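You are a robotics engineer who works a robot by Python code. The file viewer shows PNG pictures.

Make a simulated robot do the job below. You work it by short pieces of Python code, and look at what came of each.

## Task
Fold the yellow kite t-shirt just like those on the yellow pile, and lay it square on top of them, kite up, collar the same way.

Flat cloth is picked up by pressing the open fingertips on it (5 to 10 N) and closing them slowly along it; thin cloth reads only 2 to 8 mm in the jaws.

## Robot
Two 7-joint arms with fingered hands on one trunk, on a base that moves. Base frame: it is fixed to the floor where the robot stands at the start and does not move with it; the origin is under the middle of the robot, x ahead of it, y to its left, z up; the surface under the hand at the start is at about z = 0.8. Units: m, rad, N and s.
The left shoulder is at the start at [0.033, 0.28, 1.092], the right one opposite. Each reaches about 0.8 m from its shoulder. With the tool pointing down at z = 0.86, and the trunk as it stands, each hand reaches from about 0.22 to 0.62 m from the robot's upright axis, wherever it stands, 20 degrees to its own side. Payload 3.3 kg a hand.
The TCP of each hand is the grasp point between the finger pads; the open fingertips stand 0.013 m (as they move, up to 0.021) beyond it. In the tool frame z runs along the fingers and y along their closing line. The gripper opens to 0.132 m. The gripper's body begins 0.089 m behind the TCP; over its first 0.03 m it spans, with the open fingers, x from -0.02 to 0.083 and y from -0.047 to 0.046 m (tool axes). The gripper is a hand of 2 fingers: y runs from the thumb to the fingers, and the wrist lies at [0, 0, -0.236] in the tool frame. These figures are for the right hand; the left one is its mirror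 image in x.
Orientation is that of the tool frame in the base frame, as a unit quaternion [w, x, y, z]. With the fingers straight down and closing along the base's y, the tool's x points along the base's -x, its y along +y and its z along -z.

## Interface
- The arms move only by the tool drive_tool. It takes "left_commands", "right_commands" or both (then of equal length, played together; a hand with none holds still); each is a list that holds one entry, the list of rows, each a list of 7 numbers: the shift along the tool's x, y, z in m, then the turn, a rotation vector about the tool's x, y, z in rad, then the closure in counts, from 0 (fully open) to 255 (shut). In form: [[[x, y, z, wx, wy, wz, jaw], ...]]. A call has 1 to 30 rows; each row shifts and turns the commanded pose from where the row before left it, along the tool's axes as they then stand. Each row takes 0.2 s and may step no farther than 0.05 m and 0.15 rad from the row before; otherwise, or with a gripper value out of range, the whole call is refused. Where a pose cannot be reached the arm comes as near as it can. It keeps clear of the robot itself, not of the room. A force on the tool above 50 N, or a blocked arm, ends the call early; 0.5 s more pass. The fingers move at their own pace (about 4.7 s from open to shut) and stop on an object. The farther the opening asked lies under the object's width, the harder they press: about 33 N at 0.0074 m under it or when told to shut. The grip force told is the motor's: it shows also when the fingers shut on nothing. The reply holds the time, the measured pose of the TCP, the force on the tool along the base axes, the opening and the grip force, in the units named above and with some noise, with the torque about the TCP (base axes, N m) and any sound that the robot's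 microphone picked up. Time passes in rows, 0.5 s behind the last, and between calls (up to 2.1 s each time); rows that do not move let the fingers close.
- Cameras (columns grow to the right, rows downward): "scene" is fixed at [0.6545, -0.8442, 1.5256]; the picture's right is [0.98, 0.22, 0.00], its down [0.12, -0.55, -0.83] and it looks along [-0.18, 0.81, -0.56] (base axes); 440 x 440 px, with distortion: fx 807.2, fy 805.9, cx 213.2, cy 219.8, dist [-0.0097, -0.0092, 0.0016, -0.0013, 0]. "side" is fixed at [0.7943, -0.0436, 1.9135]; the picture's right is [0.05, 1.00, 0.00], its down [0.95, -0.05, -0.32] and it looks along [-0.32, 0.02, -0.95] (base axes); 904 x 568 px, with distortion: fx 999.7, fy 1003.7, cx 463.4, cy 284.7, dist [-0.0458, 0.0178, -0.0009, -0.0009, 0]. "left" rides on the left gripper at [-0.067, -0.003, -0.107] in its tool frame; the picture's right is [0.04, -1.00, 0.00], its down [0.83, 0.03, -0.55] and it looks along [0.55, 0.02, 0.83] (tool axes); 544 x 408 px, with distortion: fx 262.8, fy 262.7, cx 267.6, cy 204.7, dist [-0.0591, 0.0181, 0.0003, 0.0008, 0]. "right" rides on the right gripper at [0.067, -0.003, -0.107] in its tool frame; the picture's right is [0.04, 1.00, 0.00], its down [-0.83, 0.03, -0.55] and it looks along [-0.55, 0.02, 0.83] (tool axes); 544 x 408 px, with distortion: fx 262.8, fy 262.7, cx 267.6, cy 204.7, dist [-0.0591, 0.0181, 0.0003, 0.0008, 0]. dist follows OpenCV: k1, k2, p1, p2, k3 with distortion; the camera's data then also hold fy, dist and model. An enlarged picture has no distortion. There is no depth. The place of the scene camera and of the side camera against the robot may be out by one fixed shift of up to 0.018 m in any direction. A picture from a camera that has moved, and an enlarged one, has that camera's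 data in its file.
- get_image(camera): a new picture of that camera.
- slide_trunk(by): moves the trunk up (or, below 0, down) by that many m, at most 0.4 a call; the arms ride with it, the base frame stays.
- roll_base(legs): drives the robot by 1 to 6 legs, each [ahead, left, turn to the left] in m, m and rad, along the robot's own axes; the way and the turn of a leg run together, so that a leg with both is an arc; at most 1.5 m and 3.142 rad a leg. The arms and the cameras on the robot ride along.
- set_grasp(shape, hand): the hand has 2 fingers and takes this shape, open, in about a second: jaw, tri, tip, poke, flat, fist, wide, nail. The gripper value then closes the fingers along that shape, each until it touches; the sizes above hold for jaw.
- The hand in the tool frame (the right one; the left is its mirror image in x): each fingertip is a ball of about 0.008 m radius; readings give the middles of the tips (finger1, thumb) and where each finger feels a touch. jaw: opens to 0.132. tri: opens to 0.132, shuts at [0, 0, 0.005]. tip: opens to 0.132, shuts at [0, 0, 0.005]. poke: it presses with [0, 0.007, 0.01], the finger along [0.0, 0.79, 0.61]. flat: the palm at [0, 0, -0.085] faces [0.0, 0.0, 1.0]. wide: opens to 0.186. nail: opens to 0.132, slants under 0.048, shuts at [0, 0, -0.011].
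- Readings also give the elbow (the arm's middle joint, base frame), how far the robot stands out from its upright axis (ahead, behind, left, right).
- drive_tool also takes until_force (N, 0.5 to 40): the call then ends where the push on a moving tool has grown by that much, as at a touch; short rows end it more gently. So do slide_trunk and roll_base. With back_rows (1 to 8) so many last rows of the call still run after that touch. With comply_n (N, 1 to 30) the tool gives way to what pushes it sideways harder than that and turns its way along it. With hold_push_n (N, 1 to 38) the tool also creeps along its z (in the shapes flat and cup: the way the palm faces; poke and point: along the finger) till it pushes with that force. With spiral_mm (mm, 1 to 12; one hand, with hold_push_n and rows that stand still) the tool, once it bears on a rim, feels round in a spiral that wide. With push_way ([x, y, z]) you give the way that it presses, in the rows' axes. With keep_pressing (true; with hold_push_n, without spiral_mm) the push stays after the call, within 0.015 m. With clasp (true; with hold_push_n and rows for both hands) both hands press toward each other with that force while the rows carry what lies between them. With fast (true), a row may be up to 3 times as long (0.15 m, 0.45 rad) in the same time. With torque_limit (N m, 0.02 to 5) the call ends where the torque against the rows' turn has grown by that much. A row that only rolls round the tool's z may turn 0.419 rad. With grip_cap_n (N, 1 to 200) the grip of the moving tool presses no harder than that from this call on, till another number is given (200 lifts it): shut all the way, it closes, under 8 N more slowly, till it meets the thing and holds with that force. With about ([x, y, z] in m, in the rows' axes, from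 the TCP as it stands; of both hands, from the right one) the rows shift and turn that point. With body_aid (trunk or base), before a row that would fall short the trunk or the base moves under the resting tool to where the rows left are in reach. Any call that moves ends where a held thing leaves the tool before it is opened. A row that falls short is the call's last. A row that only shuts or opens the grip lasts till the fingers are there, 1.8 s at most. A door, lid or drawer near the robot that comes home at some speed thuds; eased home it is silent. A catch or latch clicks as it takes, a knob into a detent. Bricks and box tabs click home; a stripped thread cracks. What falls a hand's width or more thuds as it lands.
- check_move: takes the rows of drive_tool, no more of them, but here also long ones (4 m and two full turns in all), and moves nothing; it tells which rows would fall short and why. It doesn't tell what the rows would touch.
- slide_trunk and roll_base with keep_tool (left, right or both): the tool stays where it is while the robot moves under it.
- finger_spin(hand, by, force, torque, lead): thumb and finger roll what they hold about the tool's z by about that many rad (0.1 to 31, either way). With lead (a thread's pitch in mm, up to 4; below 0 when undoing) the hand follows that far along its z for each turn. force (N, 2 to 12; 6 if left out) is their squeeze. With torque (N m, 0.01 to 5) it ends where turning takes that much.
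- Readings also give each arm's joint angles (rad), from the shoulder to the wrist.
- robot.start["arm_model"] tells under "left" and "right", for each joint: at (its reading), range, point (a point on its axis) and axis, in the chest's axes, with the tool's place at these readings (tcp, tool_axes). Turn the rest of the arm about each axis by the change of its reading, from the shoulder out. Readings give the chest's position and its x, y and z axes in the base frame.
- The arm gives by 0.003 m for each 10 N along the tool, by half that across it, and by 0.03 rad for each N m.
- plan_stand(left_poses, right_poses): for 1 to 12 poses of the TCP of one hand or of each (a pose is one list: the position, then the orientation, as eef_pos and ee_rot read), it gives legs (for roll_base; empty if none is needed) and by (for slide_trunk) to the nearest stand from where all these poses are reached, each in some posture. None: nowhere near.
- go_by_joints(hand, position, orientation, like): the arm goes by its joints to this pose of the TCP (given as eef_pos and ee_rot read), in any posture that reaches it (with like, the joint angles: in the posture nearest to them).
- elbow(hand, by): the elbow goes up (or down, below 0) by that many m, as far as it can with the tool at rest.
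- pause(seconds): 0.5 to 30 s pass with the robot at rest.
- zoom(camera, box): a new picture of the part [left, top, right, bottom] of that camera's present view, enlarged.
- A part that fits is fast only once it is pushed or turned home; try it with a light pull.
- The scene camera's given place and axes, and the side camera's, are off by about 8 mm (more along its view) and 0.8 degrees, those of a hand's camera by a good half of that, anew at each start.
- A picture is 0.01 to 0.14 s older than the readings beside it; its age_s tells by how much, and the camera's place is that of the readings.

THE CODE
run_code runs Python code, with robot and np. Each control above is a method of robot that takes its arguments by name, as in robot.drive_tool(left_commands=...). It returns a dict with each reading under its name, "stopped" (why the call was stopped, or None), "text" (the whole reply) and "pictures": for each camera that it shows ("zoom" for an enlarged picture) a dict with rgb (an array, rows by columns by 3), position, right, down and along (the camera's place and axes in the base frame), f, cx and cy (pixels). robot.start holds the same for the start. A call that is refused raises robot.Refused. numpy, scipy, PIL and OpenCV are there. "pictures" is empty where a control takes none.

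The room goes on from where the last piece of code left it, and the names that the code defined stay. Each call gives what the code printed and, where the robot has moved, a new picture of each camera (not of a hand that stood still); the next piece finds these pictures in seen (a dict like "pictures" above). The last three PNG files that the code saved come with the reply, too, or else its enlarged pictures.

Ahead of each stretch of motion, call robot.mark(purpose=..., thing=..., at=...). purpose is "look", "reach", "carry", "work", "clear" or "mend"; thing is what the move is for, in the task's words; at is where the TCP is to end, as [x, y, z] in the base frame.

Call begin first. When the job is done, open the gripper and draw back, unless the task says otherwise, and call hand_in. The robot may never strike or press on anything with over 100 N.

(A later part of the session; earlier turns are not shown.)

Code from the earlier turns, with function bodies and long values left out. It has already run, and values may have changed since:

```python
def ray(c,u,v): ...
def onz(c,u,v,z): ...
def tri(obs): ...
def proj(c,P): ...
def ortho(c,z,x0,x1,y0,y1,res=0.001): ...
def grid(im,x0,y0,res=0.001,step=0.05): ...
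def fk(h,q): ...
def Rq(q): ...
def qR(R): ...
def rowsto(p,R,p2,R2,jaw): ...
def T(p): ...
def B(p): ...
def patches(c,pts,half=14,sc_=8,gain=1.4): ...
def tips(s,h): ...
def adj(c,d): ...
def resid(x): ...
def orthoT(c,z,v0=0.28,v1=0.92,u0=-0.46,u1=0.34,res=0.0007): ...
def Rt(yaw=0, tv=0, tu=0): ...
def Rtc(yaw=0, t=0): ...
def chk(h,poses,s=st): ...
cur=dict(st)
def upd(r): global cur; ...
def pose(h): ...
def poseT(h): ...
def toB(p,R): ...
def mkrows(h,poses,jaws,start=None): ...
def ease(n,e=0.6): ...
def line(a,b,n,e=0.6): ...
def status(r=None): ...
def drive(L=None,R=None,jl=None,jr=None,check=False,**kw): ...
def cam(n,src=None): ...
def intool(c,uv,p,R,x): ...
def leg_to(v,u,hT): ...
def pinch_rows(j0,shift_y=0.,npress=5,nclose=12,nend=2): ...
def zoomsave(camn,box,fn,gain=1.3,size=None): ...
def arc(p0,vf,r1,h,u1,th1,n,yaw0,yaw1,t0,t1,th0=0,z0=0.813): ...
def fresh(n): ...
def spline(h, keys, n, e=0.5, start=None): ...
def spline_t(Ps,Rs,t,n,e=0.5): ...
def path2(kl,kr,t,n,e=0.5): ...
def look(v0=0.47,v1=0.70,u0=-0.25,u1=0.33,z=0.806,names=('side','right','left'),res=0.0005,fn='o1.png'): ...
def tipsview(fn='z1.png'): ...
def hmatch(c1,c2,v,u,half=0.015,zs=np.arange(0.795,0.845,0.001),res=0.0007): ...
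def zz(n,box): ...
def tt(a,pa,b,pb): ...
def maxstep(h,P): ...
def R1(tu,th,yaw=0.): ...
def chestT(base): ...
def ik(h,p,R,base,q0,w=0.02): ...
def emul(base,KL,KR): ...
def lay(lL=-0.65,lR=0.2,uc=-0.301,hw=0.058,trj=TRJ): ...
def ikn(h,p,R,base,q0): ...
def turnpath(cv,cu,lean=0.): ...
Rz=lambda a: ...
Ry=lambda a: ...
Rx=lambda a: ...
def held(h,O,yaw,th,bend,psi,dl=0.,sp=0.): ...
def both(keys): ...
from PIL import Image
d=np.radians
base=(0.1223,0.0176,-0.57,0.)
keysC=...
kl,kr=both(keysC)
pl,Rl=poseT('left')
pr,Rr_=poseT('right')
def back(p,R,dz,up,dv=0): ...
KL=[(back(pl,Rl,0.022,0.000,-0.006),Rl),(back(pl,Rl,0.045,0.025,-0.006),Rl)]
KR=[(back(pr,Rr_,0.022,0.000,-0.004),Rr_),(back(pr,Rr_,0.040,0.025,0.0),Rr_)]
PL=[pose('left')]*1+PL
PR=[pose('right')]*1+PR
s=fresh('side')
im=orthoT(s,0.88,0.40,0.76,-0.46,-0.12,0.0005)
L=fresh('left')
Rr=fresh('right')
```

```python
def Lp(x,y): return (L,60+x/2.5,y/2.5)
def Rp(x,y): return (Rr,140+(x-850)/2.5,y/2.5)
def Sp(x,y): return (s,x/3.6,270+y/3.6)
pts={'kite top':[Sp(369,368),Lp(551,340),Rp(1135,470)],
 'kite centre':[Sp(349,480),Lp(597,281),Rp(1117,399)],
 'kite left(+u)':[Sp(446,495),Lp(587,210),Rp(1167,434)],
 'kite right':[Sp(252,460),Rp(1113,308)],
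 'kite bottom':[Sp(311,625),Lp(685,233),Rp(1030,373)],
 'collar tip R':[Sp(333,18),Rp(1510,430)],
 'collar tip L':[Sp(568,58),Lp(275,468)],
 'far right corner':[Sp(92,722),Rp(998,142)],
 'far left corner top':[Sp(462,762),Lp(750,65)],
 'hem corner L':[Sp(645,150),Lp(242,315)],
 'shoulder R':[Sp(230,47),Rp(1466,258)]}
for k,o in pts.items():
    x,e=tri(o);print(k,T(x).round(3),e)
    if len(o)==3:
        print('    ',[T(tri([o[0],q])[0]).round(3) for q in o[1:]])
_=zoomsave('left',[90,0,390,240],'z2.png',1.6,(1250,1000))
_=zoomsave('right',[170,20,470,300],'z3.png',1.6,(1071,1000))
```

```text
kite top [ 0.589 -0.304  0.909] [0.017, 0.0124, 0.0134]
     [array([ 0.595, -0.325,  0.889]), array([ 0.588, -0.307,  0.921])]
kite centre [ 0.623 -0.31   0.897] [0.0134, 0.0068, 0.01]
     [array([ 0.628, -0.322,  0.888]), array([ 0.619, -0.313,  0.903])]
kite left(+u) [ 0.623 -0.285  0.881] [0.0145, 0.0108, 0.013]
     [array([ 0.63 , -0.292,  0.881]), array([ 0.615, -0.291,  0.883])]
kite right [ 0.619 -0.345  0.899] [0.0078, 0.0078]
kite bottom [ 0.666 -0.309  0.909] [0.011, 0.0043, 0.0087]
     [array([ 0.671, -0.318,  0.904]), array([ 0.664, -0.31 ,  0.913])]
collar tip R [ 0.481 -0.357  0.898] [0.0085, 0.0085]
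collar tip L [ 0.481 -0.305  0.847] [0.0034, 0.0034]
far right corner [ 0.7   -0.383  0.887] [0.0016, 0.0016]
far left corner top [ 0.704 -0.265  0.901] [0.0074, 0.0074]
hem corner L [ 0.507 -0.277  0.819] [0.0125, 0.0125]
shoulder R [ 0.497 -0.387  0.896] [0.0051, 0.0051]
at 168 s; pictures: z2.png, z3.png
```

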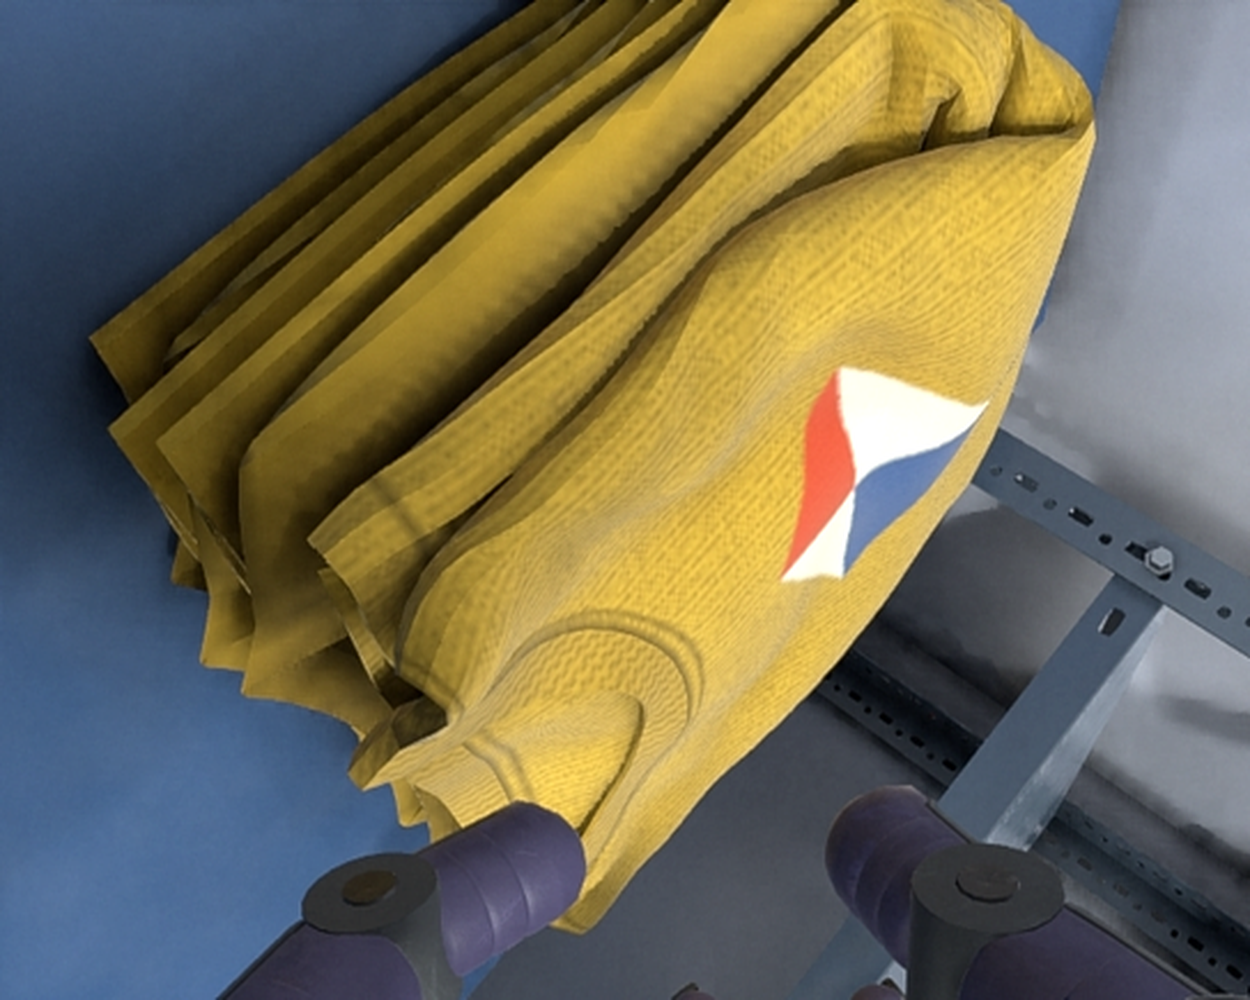

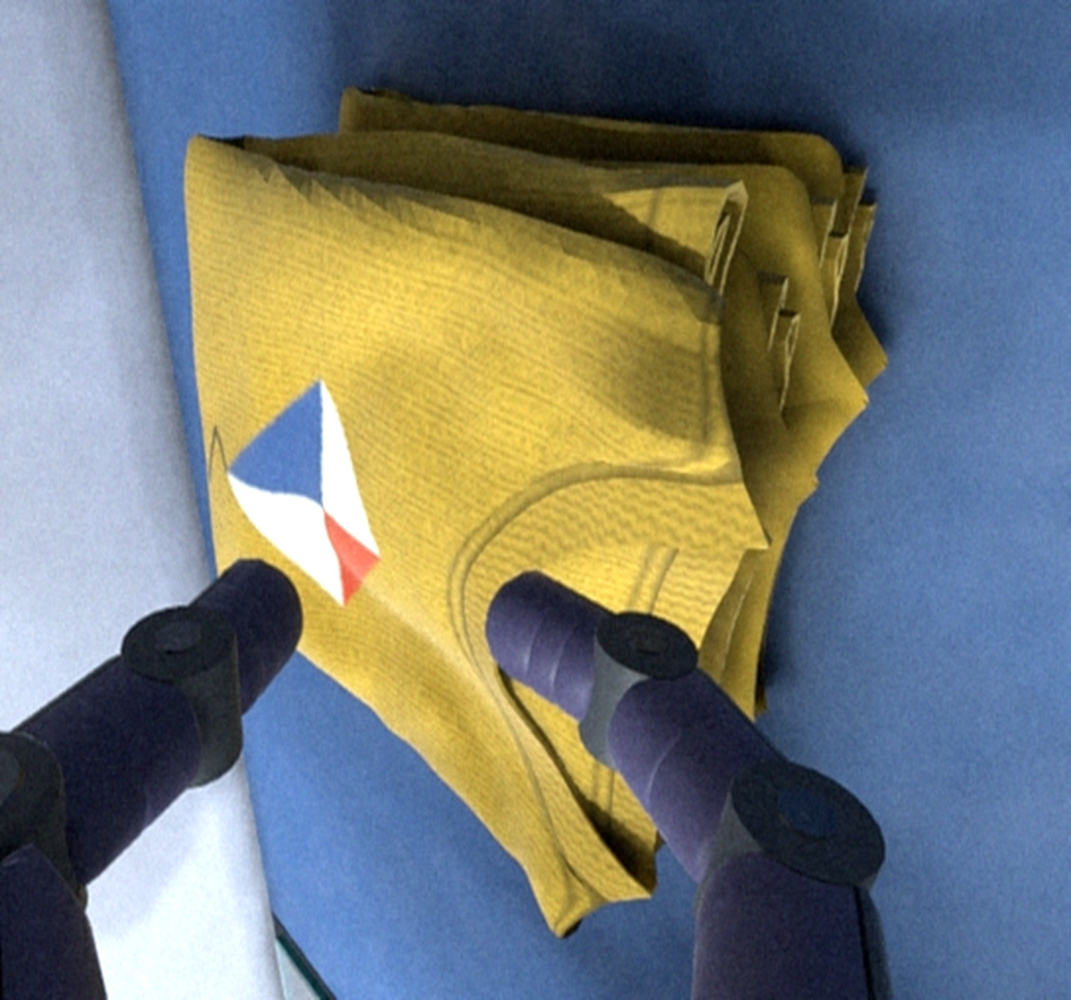

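```python
def Op(x,y):
    q=proj(s,B([0.40+y*0.0005,-0.46+x*0.0005,0.88]))[0];return (s,q[0],q[1])
pts={'kite top':[Op(314,372),Lp(551,340),Rp(1135,470)],
 'kite centre':[Op(313,439),Lp(597,281),Rp(1117,399)],
 'kite left(+u)':[Op(391,439),Lp(587,210),Rp(1167,434)],
 'kite right':[Op(237,436),Rp(1113,308)],
 'kite bottom':[Op(303,525),Lp(685,233),Rp(1030,373)],
 'collar tip R':[Op(236,160),Rp(1510,430)],
 'collar tip L':[Op(427,162),Lp(275,468),Rp(1413,678)],
 'far right corner':[Op(152,598),Rp(998,142)],
 'far left corner top':[Op(432,588),Lp(750,65)],
 'hem corner L':[Op(503,215),Lp(242,315)],
 'shoulder R':[Op(158,190),Rp(1466,258)]}
for k,o in pts.items():
    x,e=tri(o);print(k,T(x).round(3),e)
    if len(o)==3:
        print('    ',[T(tri([o[0],q])[0]).round(3) for q in o[1:]])
Image.fromarray(np.array(orthoT(s,0.90,0.44,0.76,-0.44,-0.16,0.0004))).save('o.png')
```

```text
kite top [ 0.588 -0.291  0.906] [0.0038, 0.007, 0.0057]
     [array([ 0.589, -0.297,  0.897]), array([ 0.591, -0.29 ,  0.912])]
kite centre [ 0.621 -0.299  0.894] [0.0008, 0.0008, 0.0001]
     [array([ 0.621, -0.299,  0.894]), array([ 0.622, -0.298,  0.894])]
kite left(+u) [ 0.621 -0.27   0.878] [0.0049, 0.0087, 0.0076]
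     [array([ 0.62 , -0.262,  0.889]), array([ 0.619, -0.27 ,  0.869])]
kite right [ 0.62  -0.336  0.893] [0.0, 0.0]
kite bottom [ 0.664 -0.3    0.908] [0.0022, 0.0023, 0.0005]
     [array([ 0.664, -0.3  ,  0.907]), array([ 0.666, -0.298,  0.907])]
collar tip R [ 0.48  -0.342  0.88 ] [0.0001, 0.0001]
collar tip L [ 0.482 -0.246  0.884] [0.0006, 0.0008, 0.0006]
     [array([ 0.483, -0.245,  0.886]), array([ 0.482, -0.245,  0.884])]
far right corner [ 0.7   -0.382  0.886] [0.0002, 0.0002]
far left corner top [ 0.693 -0.242  0.904] [0.0057, 0.0057]
hem corner L [ 0.505 -0.211  0.871] [0.0001, 0.0001]
shoulder R [ 0.497 -0.379  0.886] [0.0011, 0.0011]
at 168 s; pictures: o.png
```

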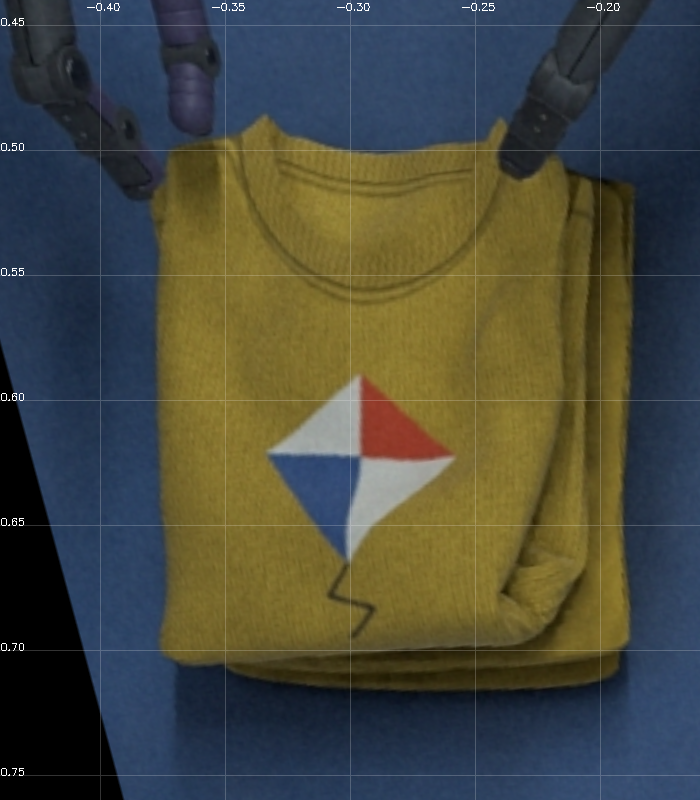

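```python
c={'position':np.array([0.067,-0.003,-0.107]),'right':np.array([0.04,1,0.]),'down':np.array([-0.83,0.03,-0.55]),'along':np.array([-0.55,0.02,0.83])}
for px in [(228,203),(325,203),(143,237),(388,243)]:
    dd=c['along']+c['right']*(px[0]-267.6)/262.8+c['down']*(px[1]-204.7)/262.7
    print(px,(c['position']+dd*(0.012-0.067)/dd[0]).round(3))
def Rh(h,th,yaw=0.): return held(h,[0,0,0],yaw,th,3.1,d(10),0.12,0.)[1]
for th in (0.84,0.7,0.6):
  for h in('left','right'):
    R=Rh(h,th);sg=1 if R[2,1]<0 else -1
    print(th,h,[(R@np.array([0,sg*y,z])-[0,0,r_]).round(3).tolist() for y,z,r_ in((0.008,0.005,0.008),(0.02,-0.022,0.011),(0.043,-0.048,0.013))])
th=0.72
KL=[([0.60,-0.235,0.965],Rh('left',0.78)),([0.675,-0.262,0.95],Rh('left',th)),([0.688,-0.266,0.928],Rh('left',th))]
KR=[([0.60,-0.350,0.965],Rh('right',0.78)),([0.675,-0.347,0.95],Rh('right',th)),([0.690,-0.346,0.926],Rh('right',th))]
PL,PR=path2(KL,KR,[0.42,0.8,1.],12)
DL=line(PL[-1],toB(np.array([0.688,-0.266,0.878]),Rh('left',th)),10,0);DR=line(PR[-1],toB(np.array([0.690,-0.346,0.876]),Rh('right',th)),10,0)
print(maxstep('left',PL+DL),maxstep('right',PR+DR),[T(p)[2].round(4) for p,R in DL])
for h,K in(('left',KL),('right',KR)):
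    q=np.array(cur[h+'_joint angles'])
    for p,R in K:
        q,e,pts_=ikn(h,p,R,base,q);print(h,p,round(e,4),'elbow',pts_[3].round(3),q.round(2))
tx=drive(PL+DL,PR+DR,255,255,check=True)
```

```text
(228, 203) [ 0.012 -0.016 -0.024]
(325, 203) [ 0.012  0.021 -0.021]
(143, 237) [ 0.012 -0.04  -0.045]
(388, 243) [ 0.012  0.038 -0.044]
0.84 left [[-0.002, -0.003, -0.017], [-0.026, 0.014, -0.014], [-0.056, 0.031, -0.019]]
0.84 right [[-0.002, 0.001, -0.017], [-0.03, -0.001, -0.012], [-0.064, -0.002, -0.014]]
0.7 left [[-0.004, -0.003, -0.016], [-0.026, 0.014, -0.01], [-0.056, 0.031, -0.011]]
0.7 right [[-0.003, 0.001, -0.017], [-0.03, -0.001, -0.007], [-0.064, -0.002, -0.005]]
0.6 left [[-0.004, -0.003, -0.016], [-0.026, 0.014, -0.008], [-0.056, 0.031, -0.006]]
0.6 right [[-0.004, 0.001, -0.017], [-0.029, -0.001, -0.005], [-0.063, -0.002, 0.001]]
(np.float64(0.026), np.float64(0.017)) (np.float64(0.024), np.float64(0.017)) [np.float64(0.923), np.float64(0.918), np.float64(0.913), np.float64(0.908), np.float64(0.903), np.float64(0.898), np.float64(0.893), np.float64(0.888), np.float64(0.883), np.float64(0.878)]
left [0.6, -0.235, 0.965] 0.0 elbow [0.51  0.106 1.251] [ 2.26  0.1  -2.08  1.87 -0.89 -0.49  0.44]
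left [0.675, -0.262, 0.95] 0.0 elbow [0.54  0.112 1.21 ] [ 2.1   0.17 -2.1   1.53 -0.7  -0.33  0.08]
left [0.688, -0.266, 0.928] 0.0001 elbow [0.545 0.108 1.191] [ 2.03  0.16 -2.12  1.47 -0.65 -0.35  0.02]
right [0.6, -0.35, 0.965] 0.0 elbow [ 0.189 -0.432  1.198] [ 2.05  0.31 -1.96  1.41 -0.64  0.07 -0.86]
right [0.675, -0.347, 0.95] 0.0001 elbow [ 0.264 -0.343  1.157] [ 1.9  -0.09 -1.98  0.62 -0.72  0.4  -1.07]
right [0.69, -0.346, 0.926] 0.0002 elbow [ 0.279 -0.315  1.13 ] [ 1.82 -0.21 -2.15  0.4  -0.61  0.54 -1.01]
every row is in reach
left fingertips at the last pose, as now bent (base frame): [[0.62, -0.375, 0.86], [0.655, -0.382, 0.893]]
right fingertips at the last pose, as now bent (base frame): [[0.61, -0.45, 0.857], [0.646, -0.459, 0.89]]
at 168 s; pictures: scene, side
```

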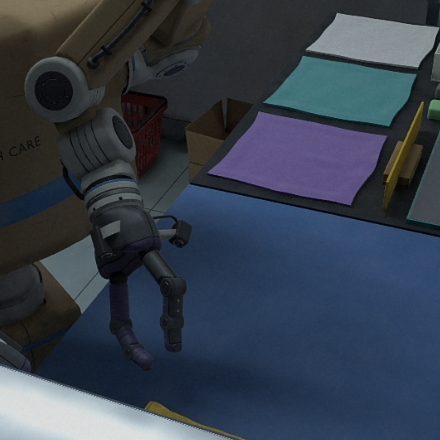

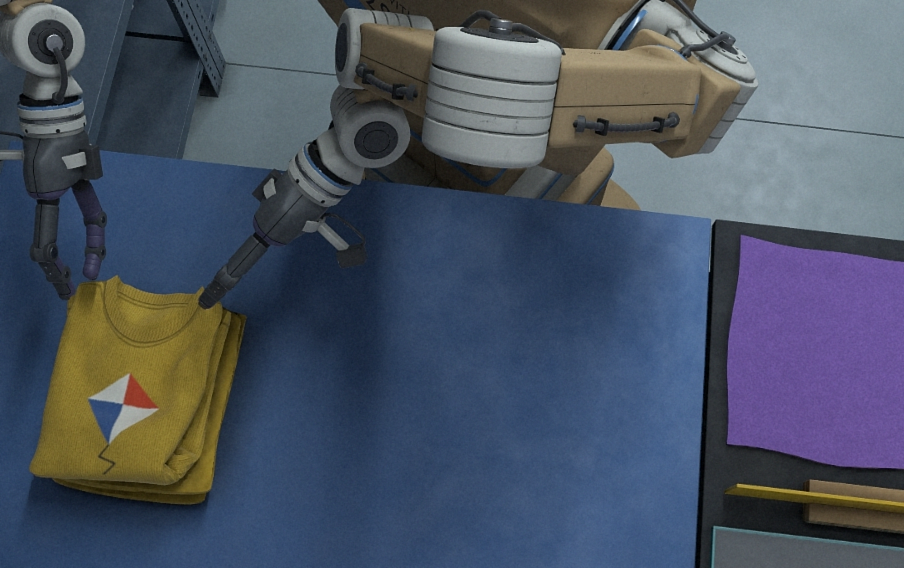

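```python
RL_=Rh('left',0.80);RR_=Rh('right',0.87)
KL=[([0.595,-0.235,0.965],RL_),([0.672,-0.266,0.95],RL_),([0.684,-0.270,0.908],RL_)]
KR=[([0.595,-0.350,0.965],RR_),([0.672,-0.346,0.95],RR_),([0.684,-0.345,0.908],RR_)]
PL,PR=path2(KL,KR,[0.36,0.68,1.],13)
print(maxstep('left',PL),maxstep('right',PR))
tx=drive(PL,PR,255,255,check=True)
if 'short' not in tx:
    robot.mark(purpose="work",thing="yellow kite t-shirt",at=[float(x) for x in B([0.684,-0.307,0.885])])
    drive(PL,PR,255,255);status()
    pl,Rl=poseT('left');pr,Rr_=poseT('right')
    DL=line(pose('left'),toB(pl-[0,0,0.028],Rl),12,0);DR=line(pose('right'),toB(pr-[0,0,0.028],Rr_),12,0)
    r=drive(DL,DR,255,255,until_force=4);status();print(r['text'][:600])
    s=fresh('side');Image.fromarray(np.array(orthoT(s,0.88,0.44,0.76,-0.44,-0.16,0.0004))).save('o.png')
    _=zoomsave('left',[60,0,400,300],'z2.png',1.6,(1133,1000))
    _=zoomsave('right',[170,0,544,300],'z3.png',1.6,(1246,1000))
```

```text
(np.float64(0.031), np.float64(0.011)) (np.float64(0.029), np.float64(0.009))
every row is in reach
left fingertips at the last pose, as now bent (base frame): [[0.616, -0.379, 0.889], [0.649, -0.385, 0.924]]
right fingertips at the last pose, as now bent (base frame): [[0.607, -0.448, 0.887], [0.637, -0.457, 0.925]]
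t 172.0 stopped None base [0.1236, -0.0027, -0.735] chest [0.1369, -0.0154, 1.0915]
left T [ 0.6845 -0.2694  0.9087] z-axis [ 0.55 -0.61 -0.56] F [ 0.  -0.2  0.7] gap 0.0 grip 32.8 elbow [0.539 0.098 1.185] 
   q [2.018, 0.119, -2.169, 1.517, -0.62, -0.483, 0.042] tips [[0.0003, 0.0046, 0.0047], [-0.0003, -0.0047, 0.0031]]
right T [ 0.6839 -0.3445  0.9092] z-axis [ 0.77  0.1  -0.62] F [ 0.3 -0.4  0.1] gap 0.0 grip 33.0 elbow [ 0.244 -0.39   1.141] 
   q [1.85, 0.08, -2.049, 1.004, -0.424, 0.086, -0.951] tips [[0.0001, 0.0058, 0.004], [0.0, -0.0029, 0.0033]]
t 174.5 stopped stopped in row 10 (left hand): the force on the tool changed by as much as was asked; the commanded pose now lies on the row's line, as far along as the tool got base [0.1236, -0.0027, -0.735] chest [0.1364, -0.0149, 1.0915]
left T [ 0.6837 -0.27    0.8921] z-axis [ 0.55 -0.61 -0.56] F [0.7 0.  3.6] gap 0.0 grip 32.9 elbow [0.542 0.094 1.174] 
   q [1.977, 0.112, -2.182, 1.503, -0.593, -0.51, 0.026] tips [[0.0003, 0.0046, 0.0047], [0.0, -0.0059, 0.0037]]
right T [ 0.6842 -0.3452  0.8914] z-axis [ 0.77  0.1  -0.63] F [-0.  -0.5  3. ] gap 0.0 grip 33.3 elbow [ 0.246 -0.39   1.129] 
   q [1.81, 0.073, -2.056, 0.981, -0.4, 0.075, -0.969] tips [[0.0001, 0.0058, 0.004], [0.0005, -0.0048, 0.0033]]
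time_s: 174.5
left_eef_pos: [0.6301, -0.3786, 0.8921]
left_ee_rot: [0.013, -0.455, 0.758, -0.467]
left_contact_force: [0.7, -0.1, 3.6]
left_moment: [0.03, 0.01, 0.04]
left_finger_gap: 0.0
left_gripper_force: 32.9
left_shape: jaw
left_fingertips: [[0.0003, 0.0046, 0.0047], [0.0, -0.0059, 0.0037]]
left_joint angles: [1.977, 0.112, -2.182, 1.503, -0.593, -0.51, 0.026]
left_elbow: [0.55, 0.004, 1.174]
right_eef_pos: [0.6182, -0.4529, 0.8914]
right_ee_rot: [0.322, -0.577, 0.693, -0.289]
right_contact_force: [-0.1, -0.5, 3.0]
right_moment: [0.09, 0.1, 0.09]
right_finger_gap: 0.0
right_gripper_force:
at 175 s; pictures: scene, right, left, side, o.png, z2.png, z3.png
```

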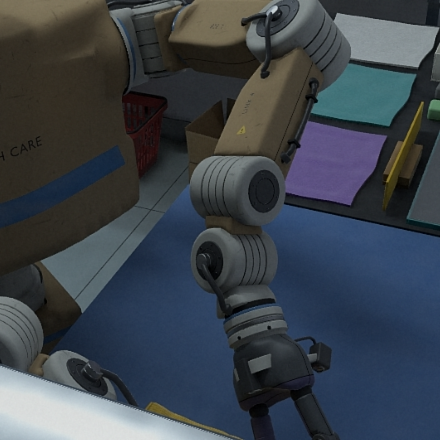

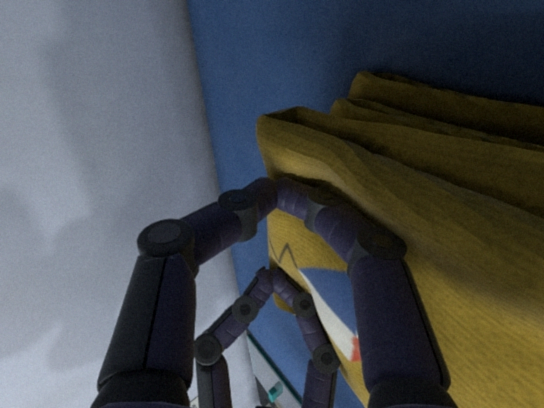

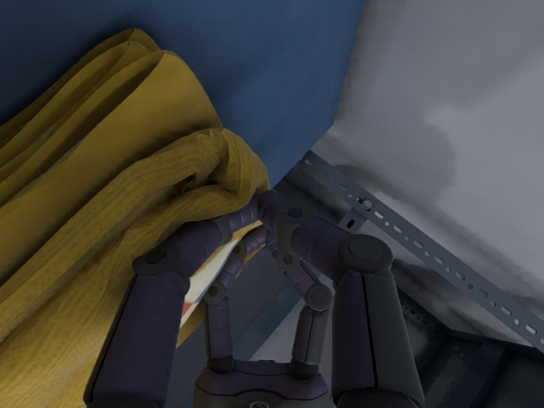

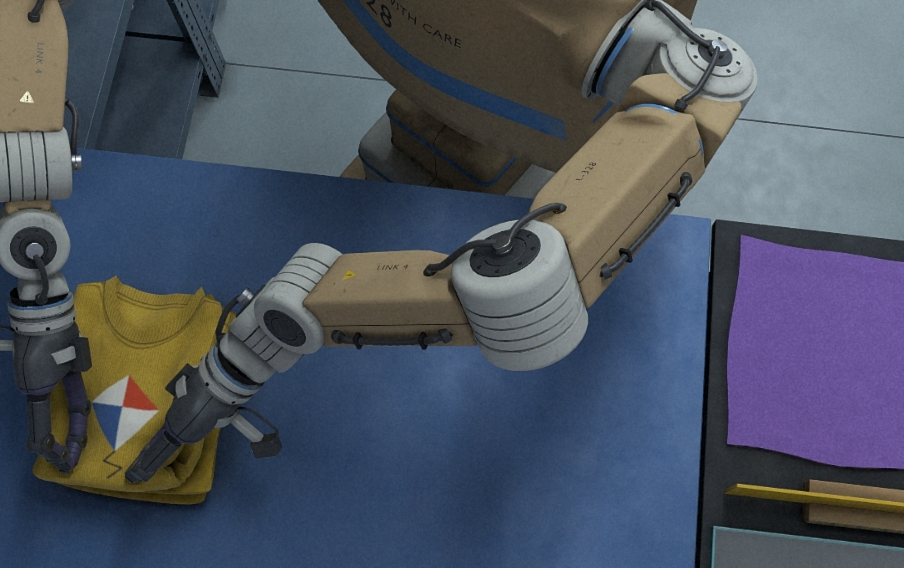

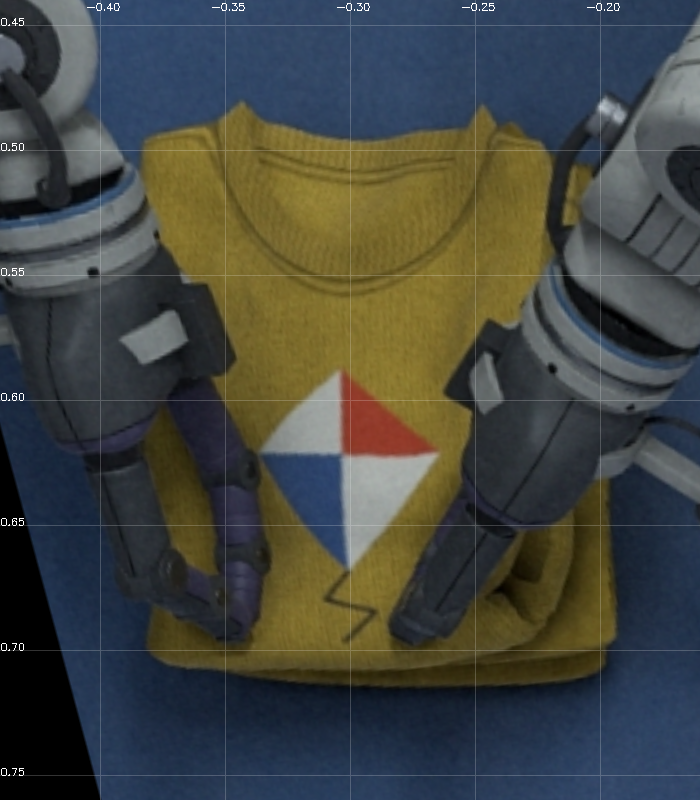

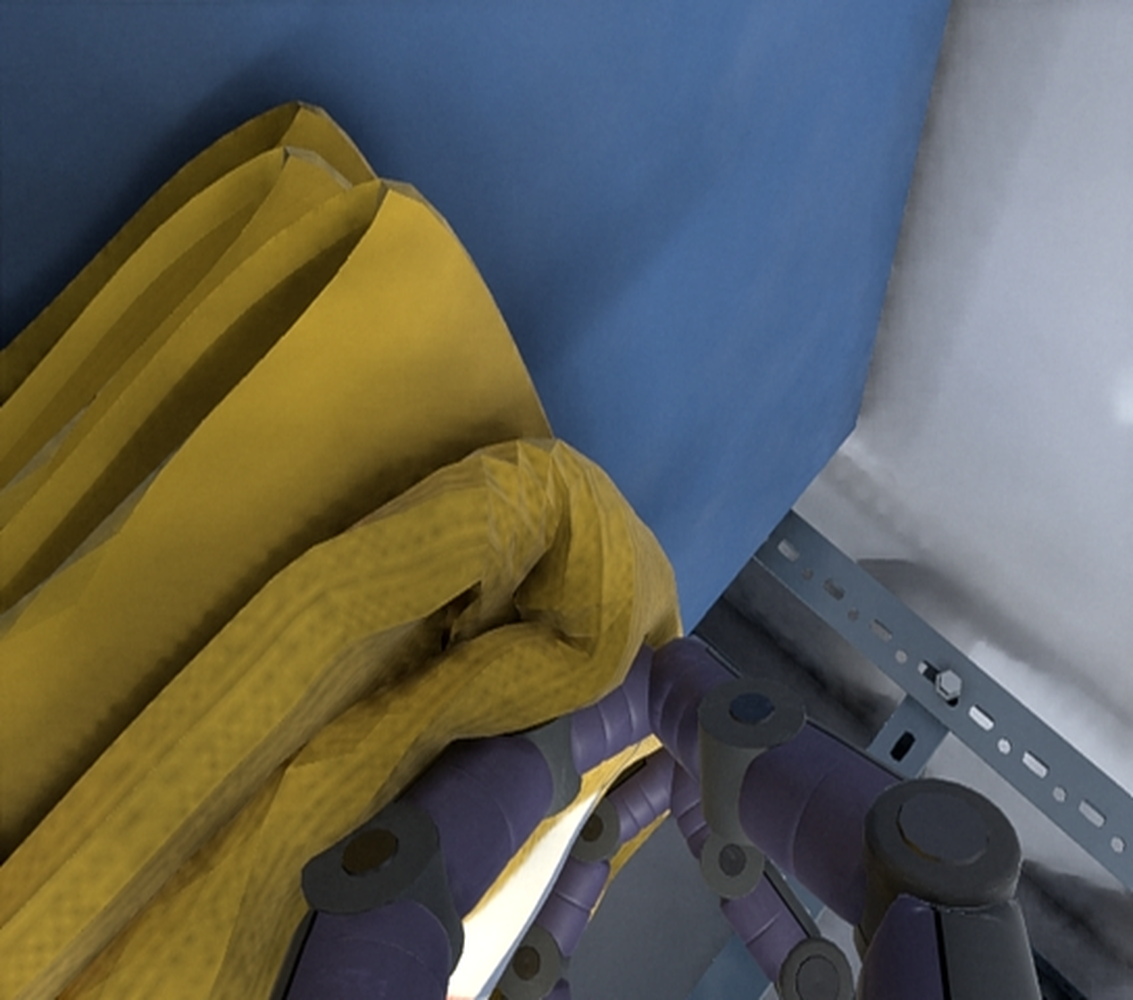

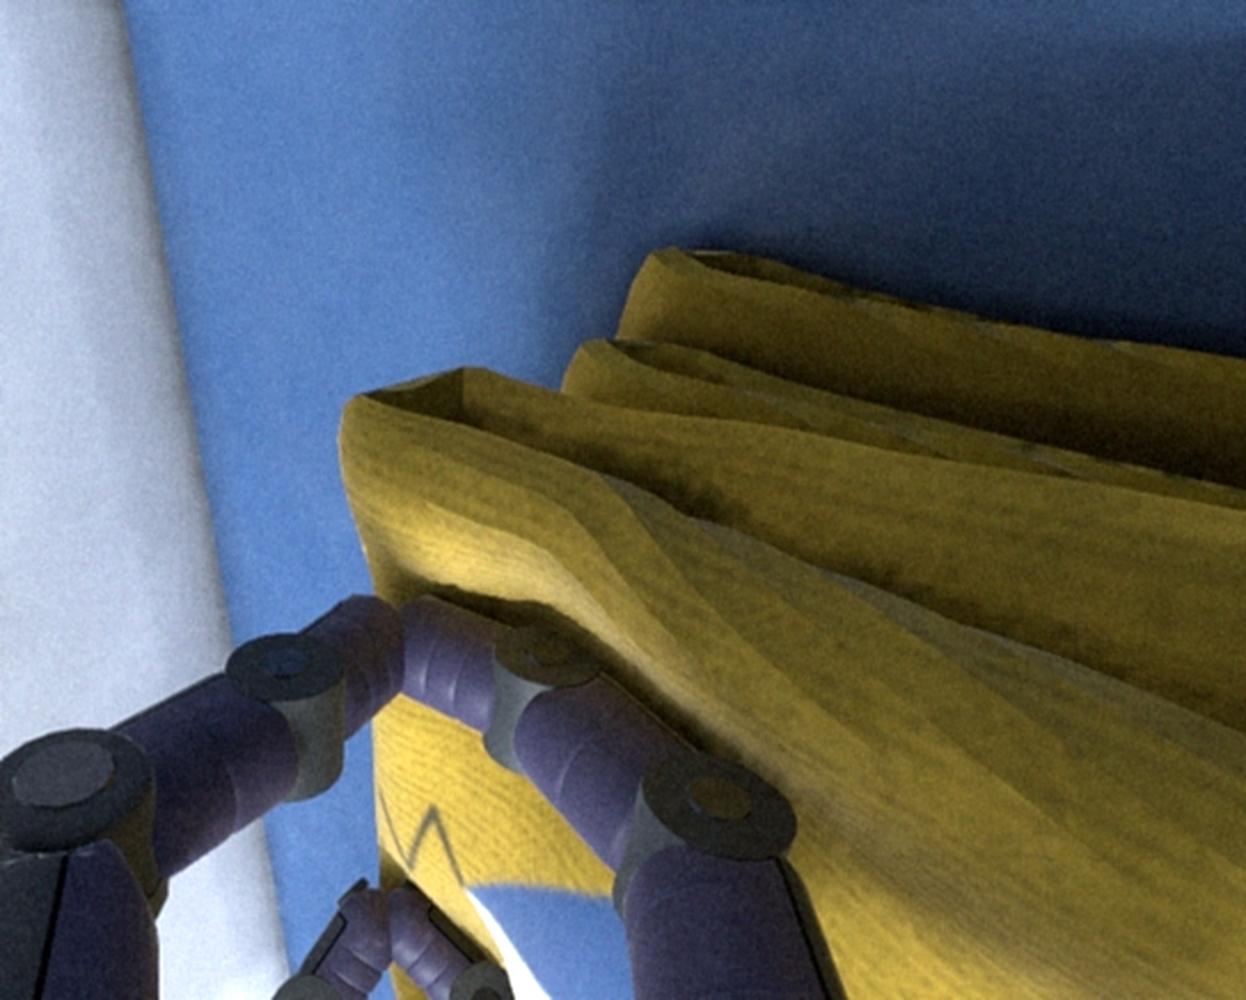

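```python
pl,Rl=poseT('left');pr,Rr_=poseT('right')
KL=[(pl+[0,0,0.025],Rl),(pl+[-0.006,0.018,0.052],Rl)]
KR=[(pr+[0,0,0.025],Rr_),(pr+[-0.006,-0.010,0.052],Rr_)]
PL,PR=path2(KL,KR,[0.5,1.],7)
robot.mark(purpose="clear",thing="yellow kite t-shirt",at=[float(x) for x in B((KL[-1][0]+KR[-1][0])/2)])
drive(PL,PR,255,255);status()
s=fresh('side');L=fresh('left');Rr=fresh('right')
Image.fromarray(np.array(orthoT(s,0.88,0.44,0.76,-0.44,-0.16,0.0004))).save('o.png')
Image.fromarray(np.clip(L['rgb']*1.6,0,255).astype(np.uint8)).resize((1360,1020),Image.LANCZOS).save('z2.png')
Image.fromarray(np.clip(Rr['rgb']*1.6,0,255).astype(np.uint8)).resize((1360,1020),Image.LANCZOS).save('z3.png')
```

```text
t 177.2 stopped None base [0.1236, -0.0027, -0.735] chest [0.1369, -0.0153, 1.0915]
left T [ 0.6781 -0.2526  0.9437] z-axis [ 0.55 -0.61 -0.56] F [-0.1  0.2  0.4] gap 0.004 grip 0.0 elbow [0.541 0.118 1.208] 
   q [2.1, 0.183, -2.11, 1.621, -0.707, -0.468, 0.077] tips [[0.0003, 0.0071, 0.0056], [0.0002, -0.0122, 0.0044]]
right T [ 0.6783 -0.3543  0.9431] z-axis [ 0.77  0.1  -0.63] F [0.3 0.1 0.5] gap 0.001 grip 2.7 elbow [ 0.235 -0.396  1.16 ] 
   q [1.916, 0.113, -2.021, 1.026, -0.476, 0.129, -0.951] tips [[-0.0003, 0.0084, 0.0058], [-0.0002, -0.0095, 0.0038]]
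at 177 s; pictures: scene, right, left, side, o.png, z2.png, z3.png
```

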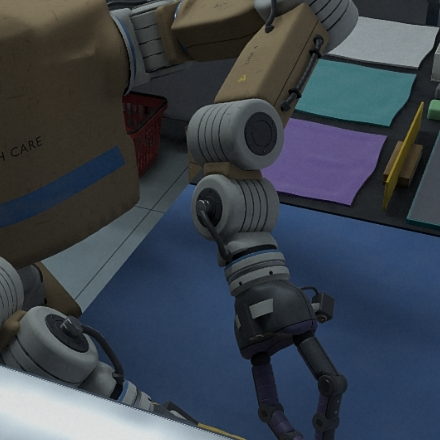

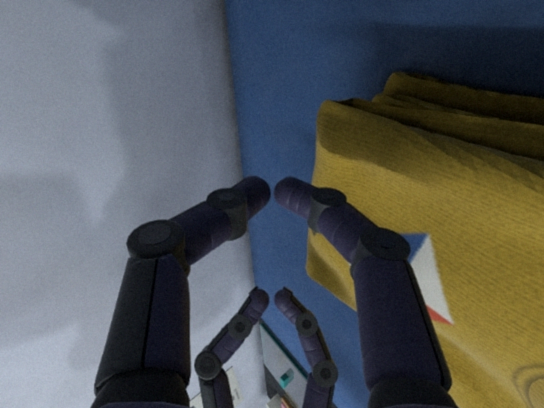

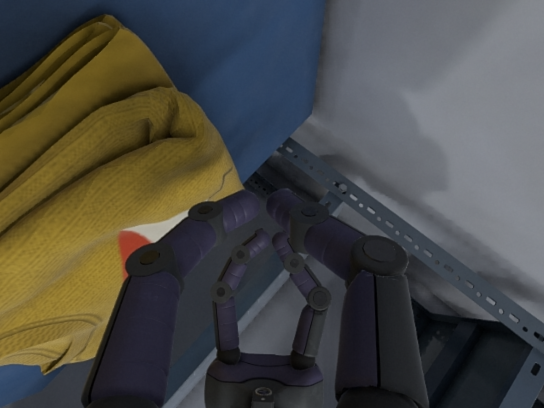

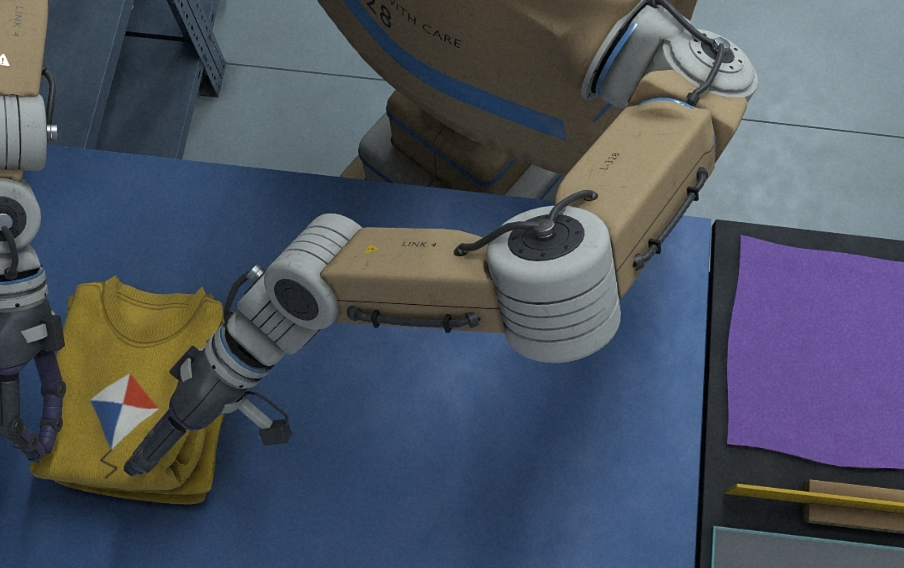

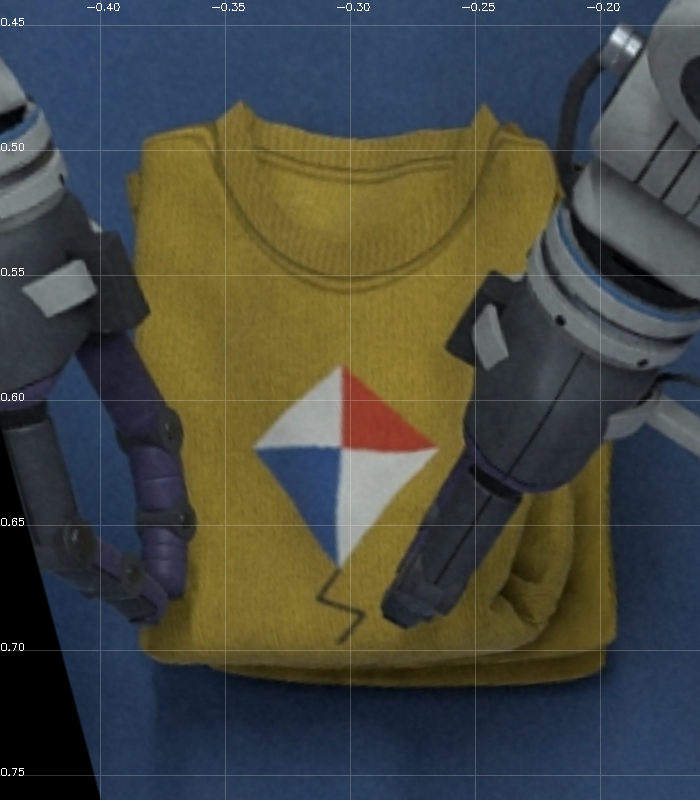

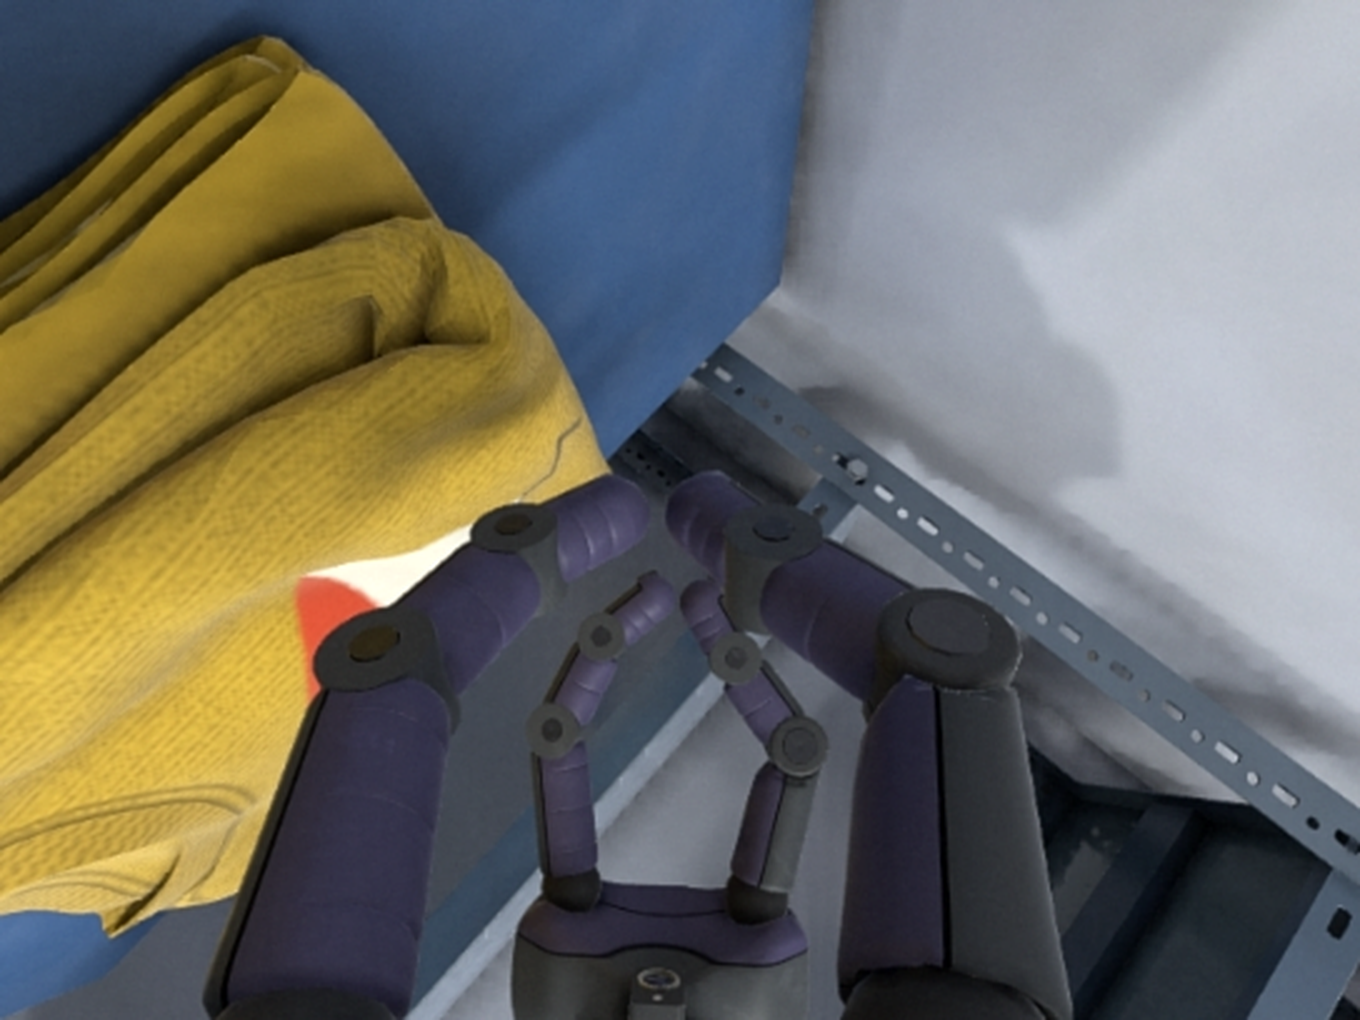

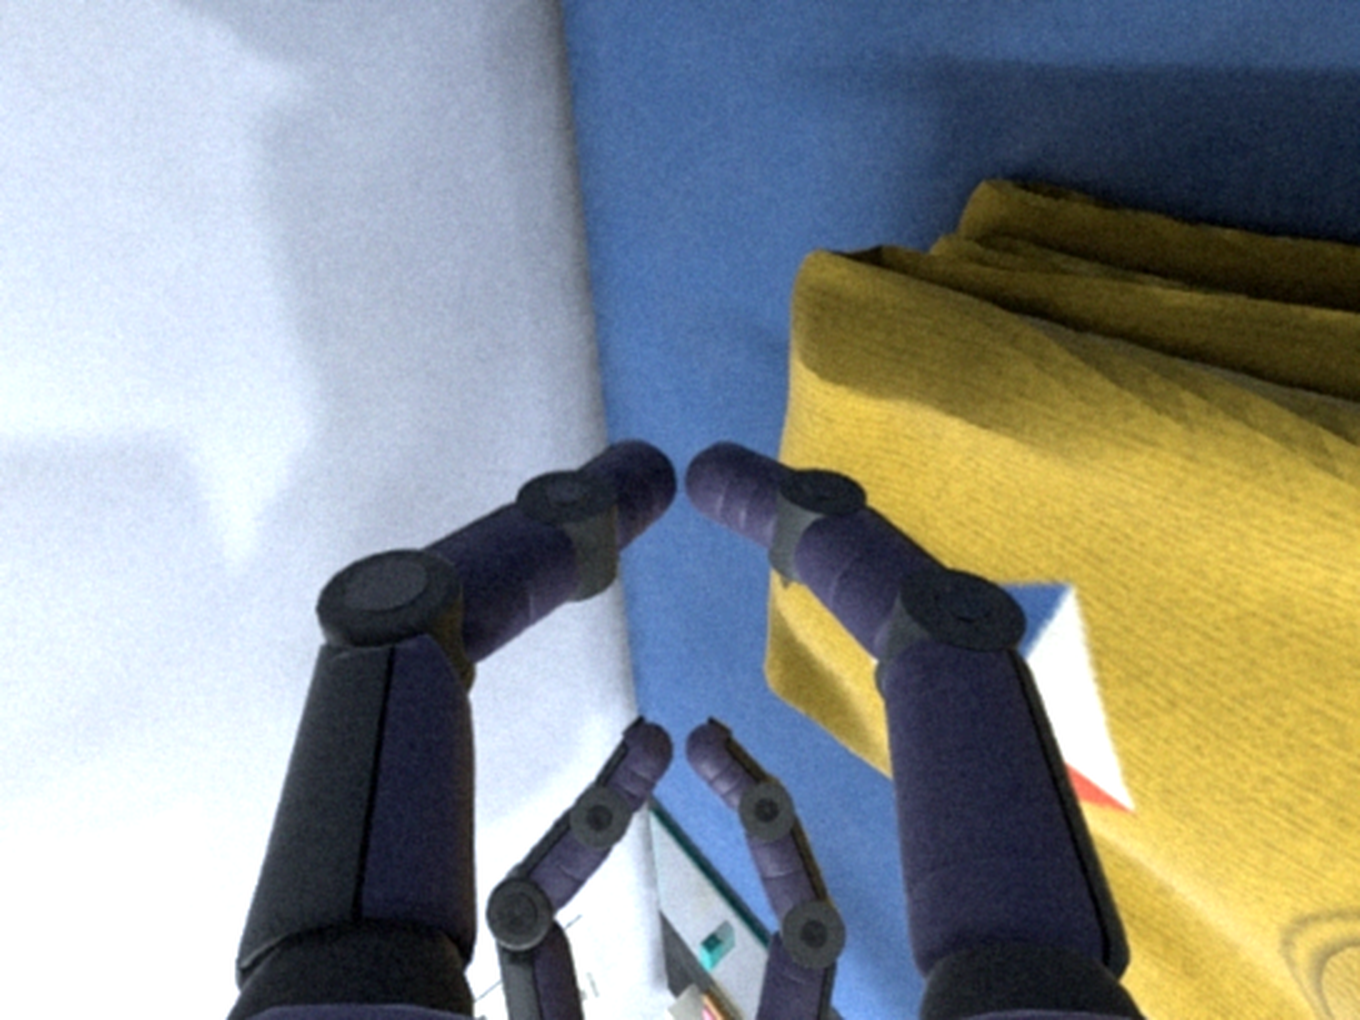

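```python
def Op(x,y):
    q=proj(s,B([0.44+y*0.0004,-0.44+x*0.0004,0.88]))[0];return (s,q[0],q[1])
def Lp(x,y): return (L,x/2.5,y/2.5)
def Rp(x,y): return (Rr,x/2.5,y/2.5)
pts={'tail end':[Op(340,643),Lp(580,417)],
'tail zig':[Op(364,614),Lp(558,438)],
'kite +u':[Op(439,449),Lp(297,577)],
'kite -u':[Op(254,446),Rp(1070,585)],
'kite top':[Op(342,365),Rp(1135,812)],
'far right':[Op(143,652),Rp(812,255)],
'far left':[Op(495,608),Lp(487,345),Rp(768,675)]}
for k,o in pts.items():
    x,e=tri(o);print(k,T(x).round(3),e)
```

```text
tail end [ 0.698 -0.3    0.891] [0.0007, 0.0007]
tail zig [ 0.687 -0.289  0.897] [0.0008, 0.0008]
kite +u [ 0.621 -0.261  0.891] [0.0006, 0.0006]
kite -u [ 0.621 -0.335  0.889] [0.0007, 0.0007]
kite top [ 0.59  -0.297  0.897] [0.0002, 0.0002]
far right [ 0.701 -0.381  0.884] [0.0002, 0.0002]
far left [ 0.686 -0.24   0.896] [0.0029, 0.0038, 0.0051]
at 177 s; pictures: none, as the robot has not moved
```

```python
pl,Rl=poseT('left');pr,Rr_=poseT('right')
KL=[([0.63,-0.205,1.01],Rl),([0.50,-0.06,1.09],Rz(0.2)@Rl)]
KR=[([0.63,-0.340,1.01],Rr_),([0.47,-0.275,1.09],Rz(-0.1)@Rr_)]
ok=True
for h,K in(('left',KL),('right',KR)):
    q=np.array(cur[h+'_joint angles'])
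    for p,R in K:
        q,e,pts_=ikn(h,p,R,base,q);print(h,p,round(e,4),'elbow',pts_[3].round(3),q.round(2))
        if h=='right' and pts_[3][1]<-0.485: ok=False
PL,PR=path2(KL,KR,[0.35,1.],18)
print(maxstep('left',PL),maxstep('right',PR))
tx=drive(PL,PR,0,0,check=True)
if ok and 'short' not in tx:
    robot.mark(purpose="clear",thing="yellow kite t-shirt",at=[float(x) for x in B([0.485,-0.17,1.09])])
    drive(PL,PR,0,0);status()
    s=fresh('side')
    Image.fromarray(np.array(orthoT(s,0.88,0.44,0.76,-0.44,-0.16,0.0004))).save('o.png')
    _=zoomsave('side',[0,260,300,520],'z1.png',1.4)
```

```text
left [0.63, -0.205, 1.01] 0.0 elbow [0.52  0.156 1.27 ] [ 2.35  0.26 -2.06  1.92 -0.88 -0.41  0.32]
left [0.5, -0.06, 1.09] 0.0079 elbow [0.394 0.229 1.369] [ 2.94  0.25 -1.73  2.48 -1.22  0.13  1.14]
right [0.63, -0.34, 1.01] 0.0 elbow [ 0.198 -0.418  1.207] [ 2.08  0.25 -1.92  1.31 -0.62  0.07 -0.87]
right [0.47, -0.275, 1.09] 0.0 elbow [ 0.086 -0.416  1.305] [ 2.56  0.46 -1.86  2.09 -0.86 -0.03 -0.23]
(np.float64(0.022), np.float64(0.022)) (np.float64(0.02), np.float64(0.011))
left hand would fall short: row 18 (row 18: joint 1, 4 at its end (1 is at the shoulder); short by 0.011 m and 0.0 rad; the last pose is in reach with the trunk moved by -0.05 m; with body_aid the robot looks for a place from which the rows are in reach)
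left fingertips at the last pose, as now bent (base frame): [[0.482, -0.144, 1.081], [0.494, -0.143, 1.096]]
right fingertips at the last pose, as now bent (base frame): [[0.418, -0.348, 1.08], [0.427, -0.352, 1.095]]
at 177 s; pictures: scene, side
```

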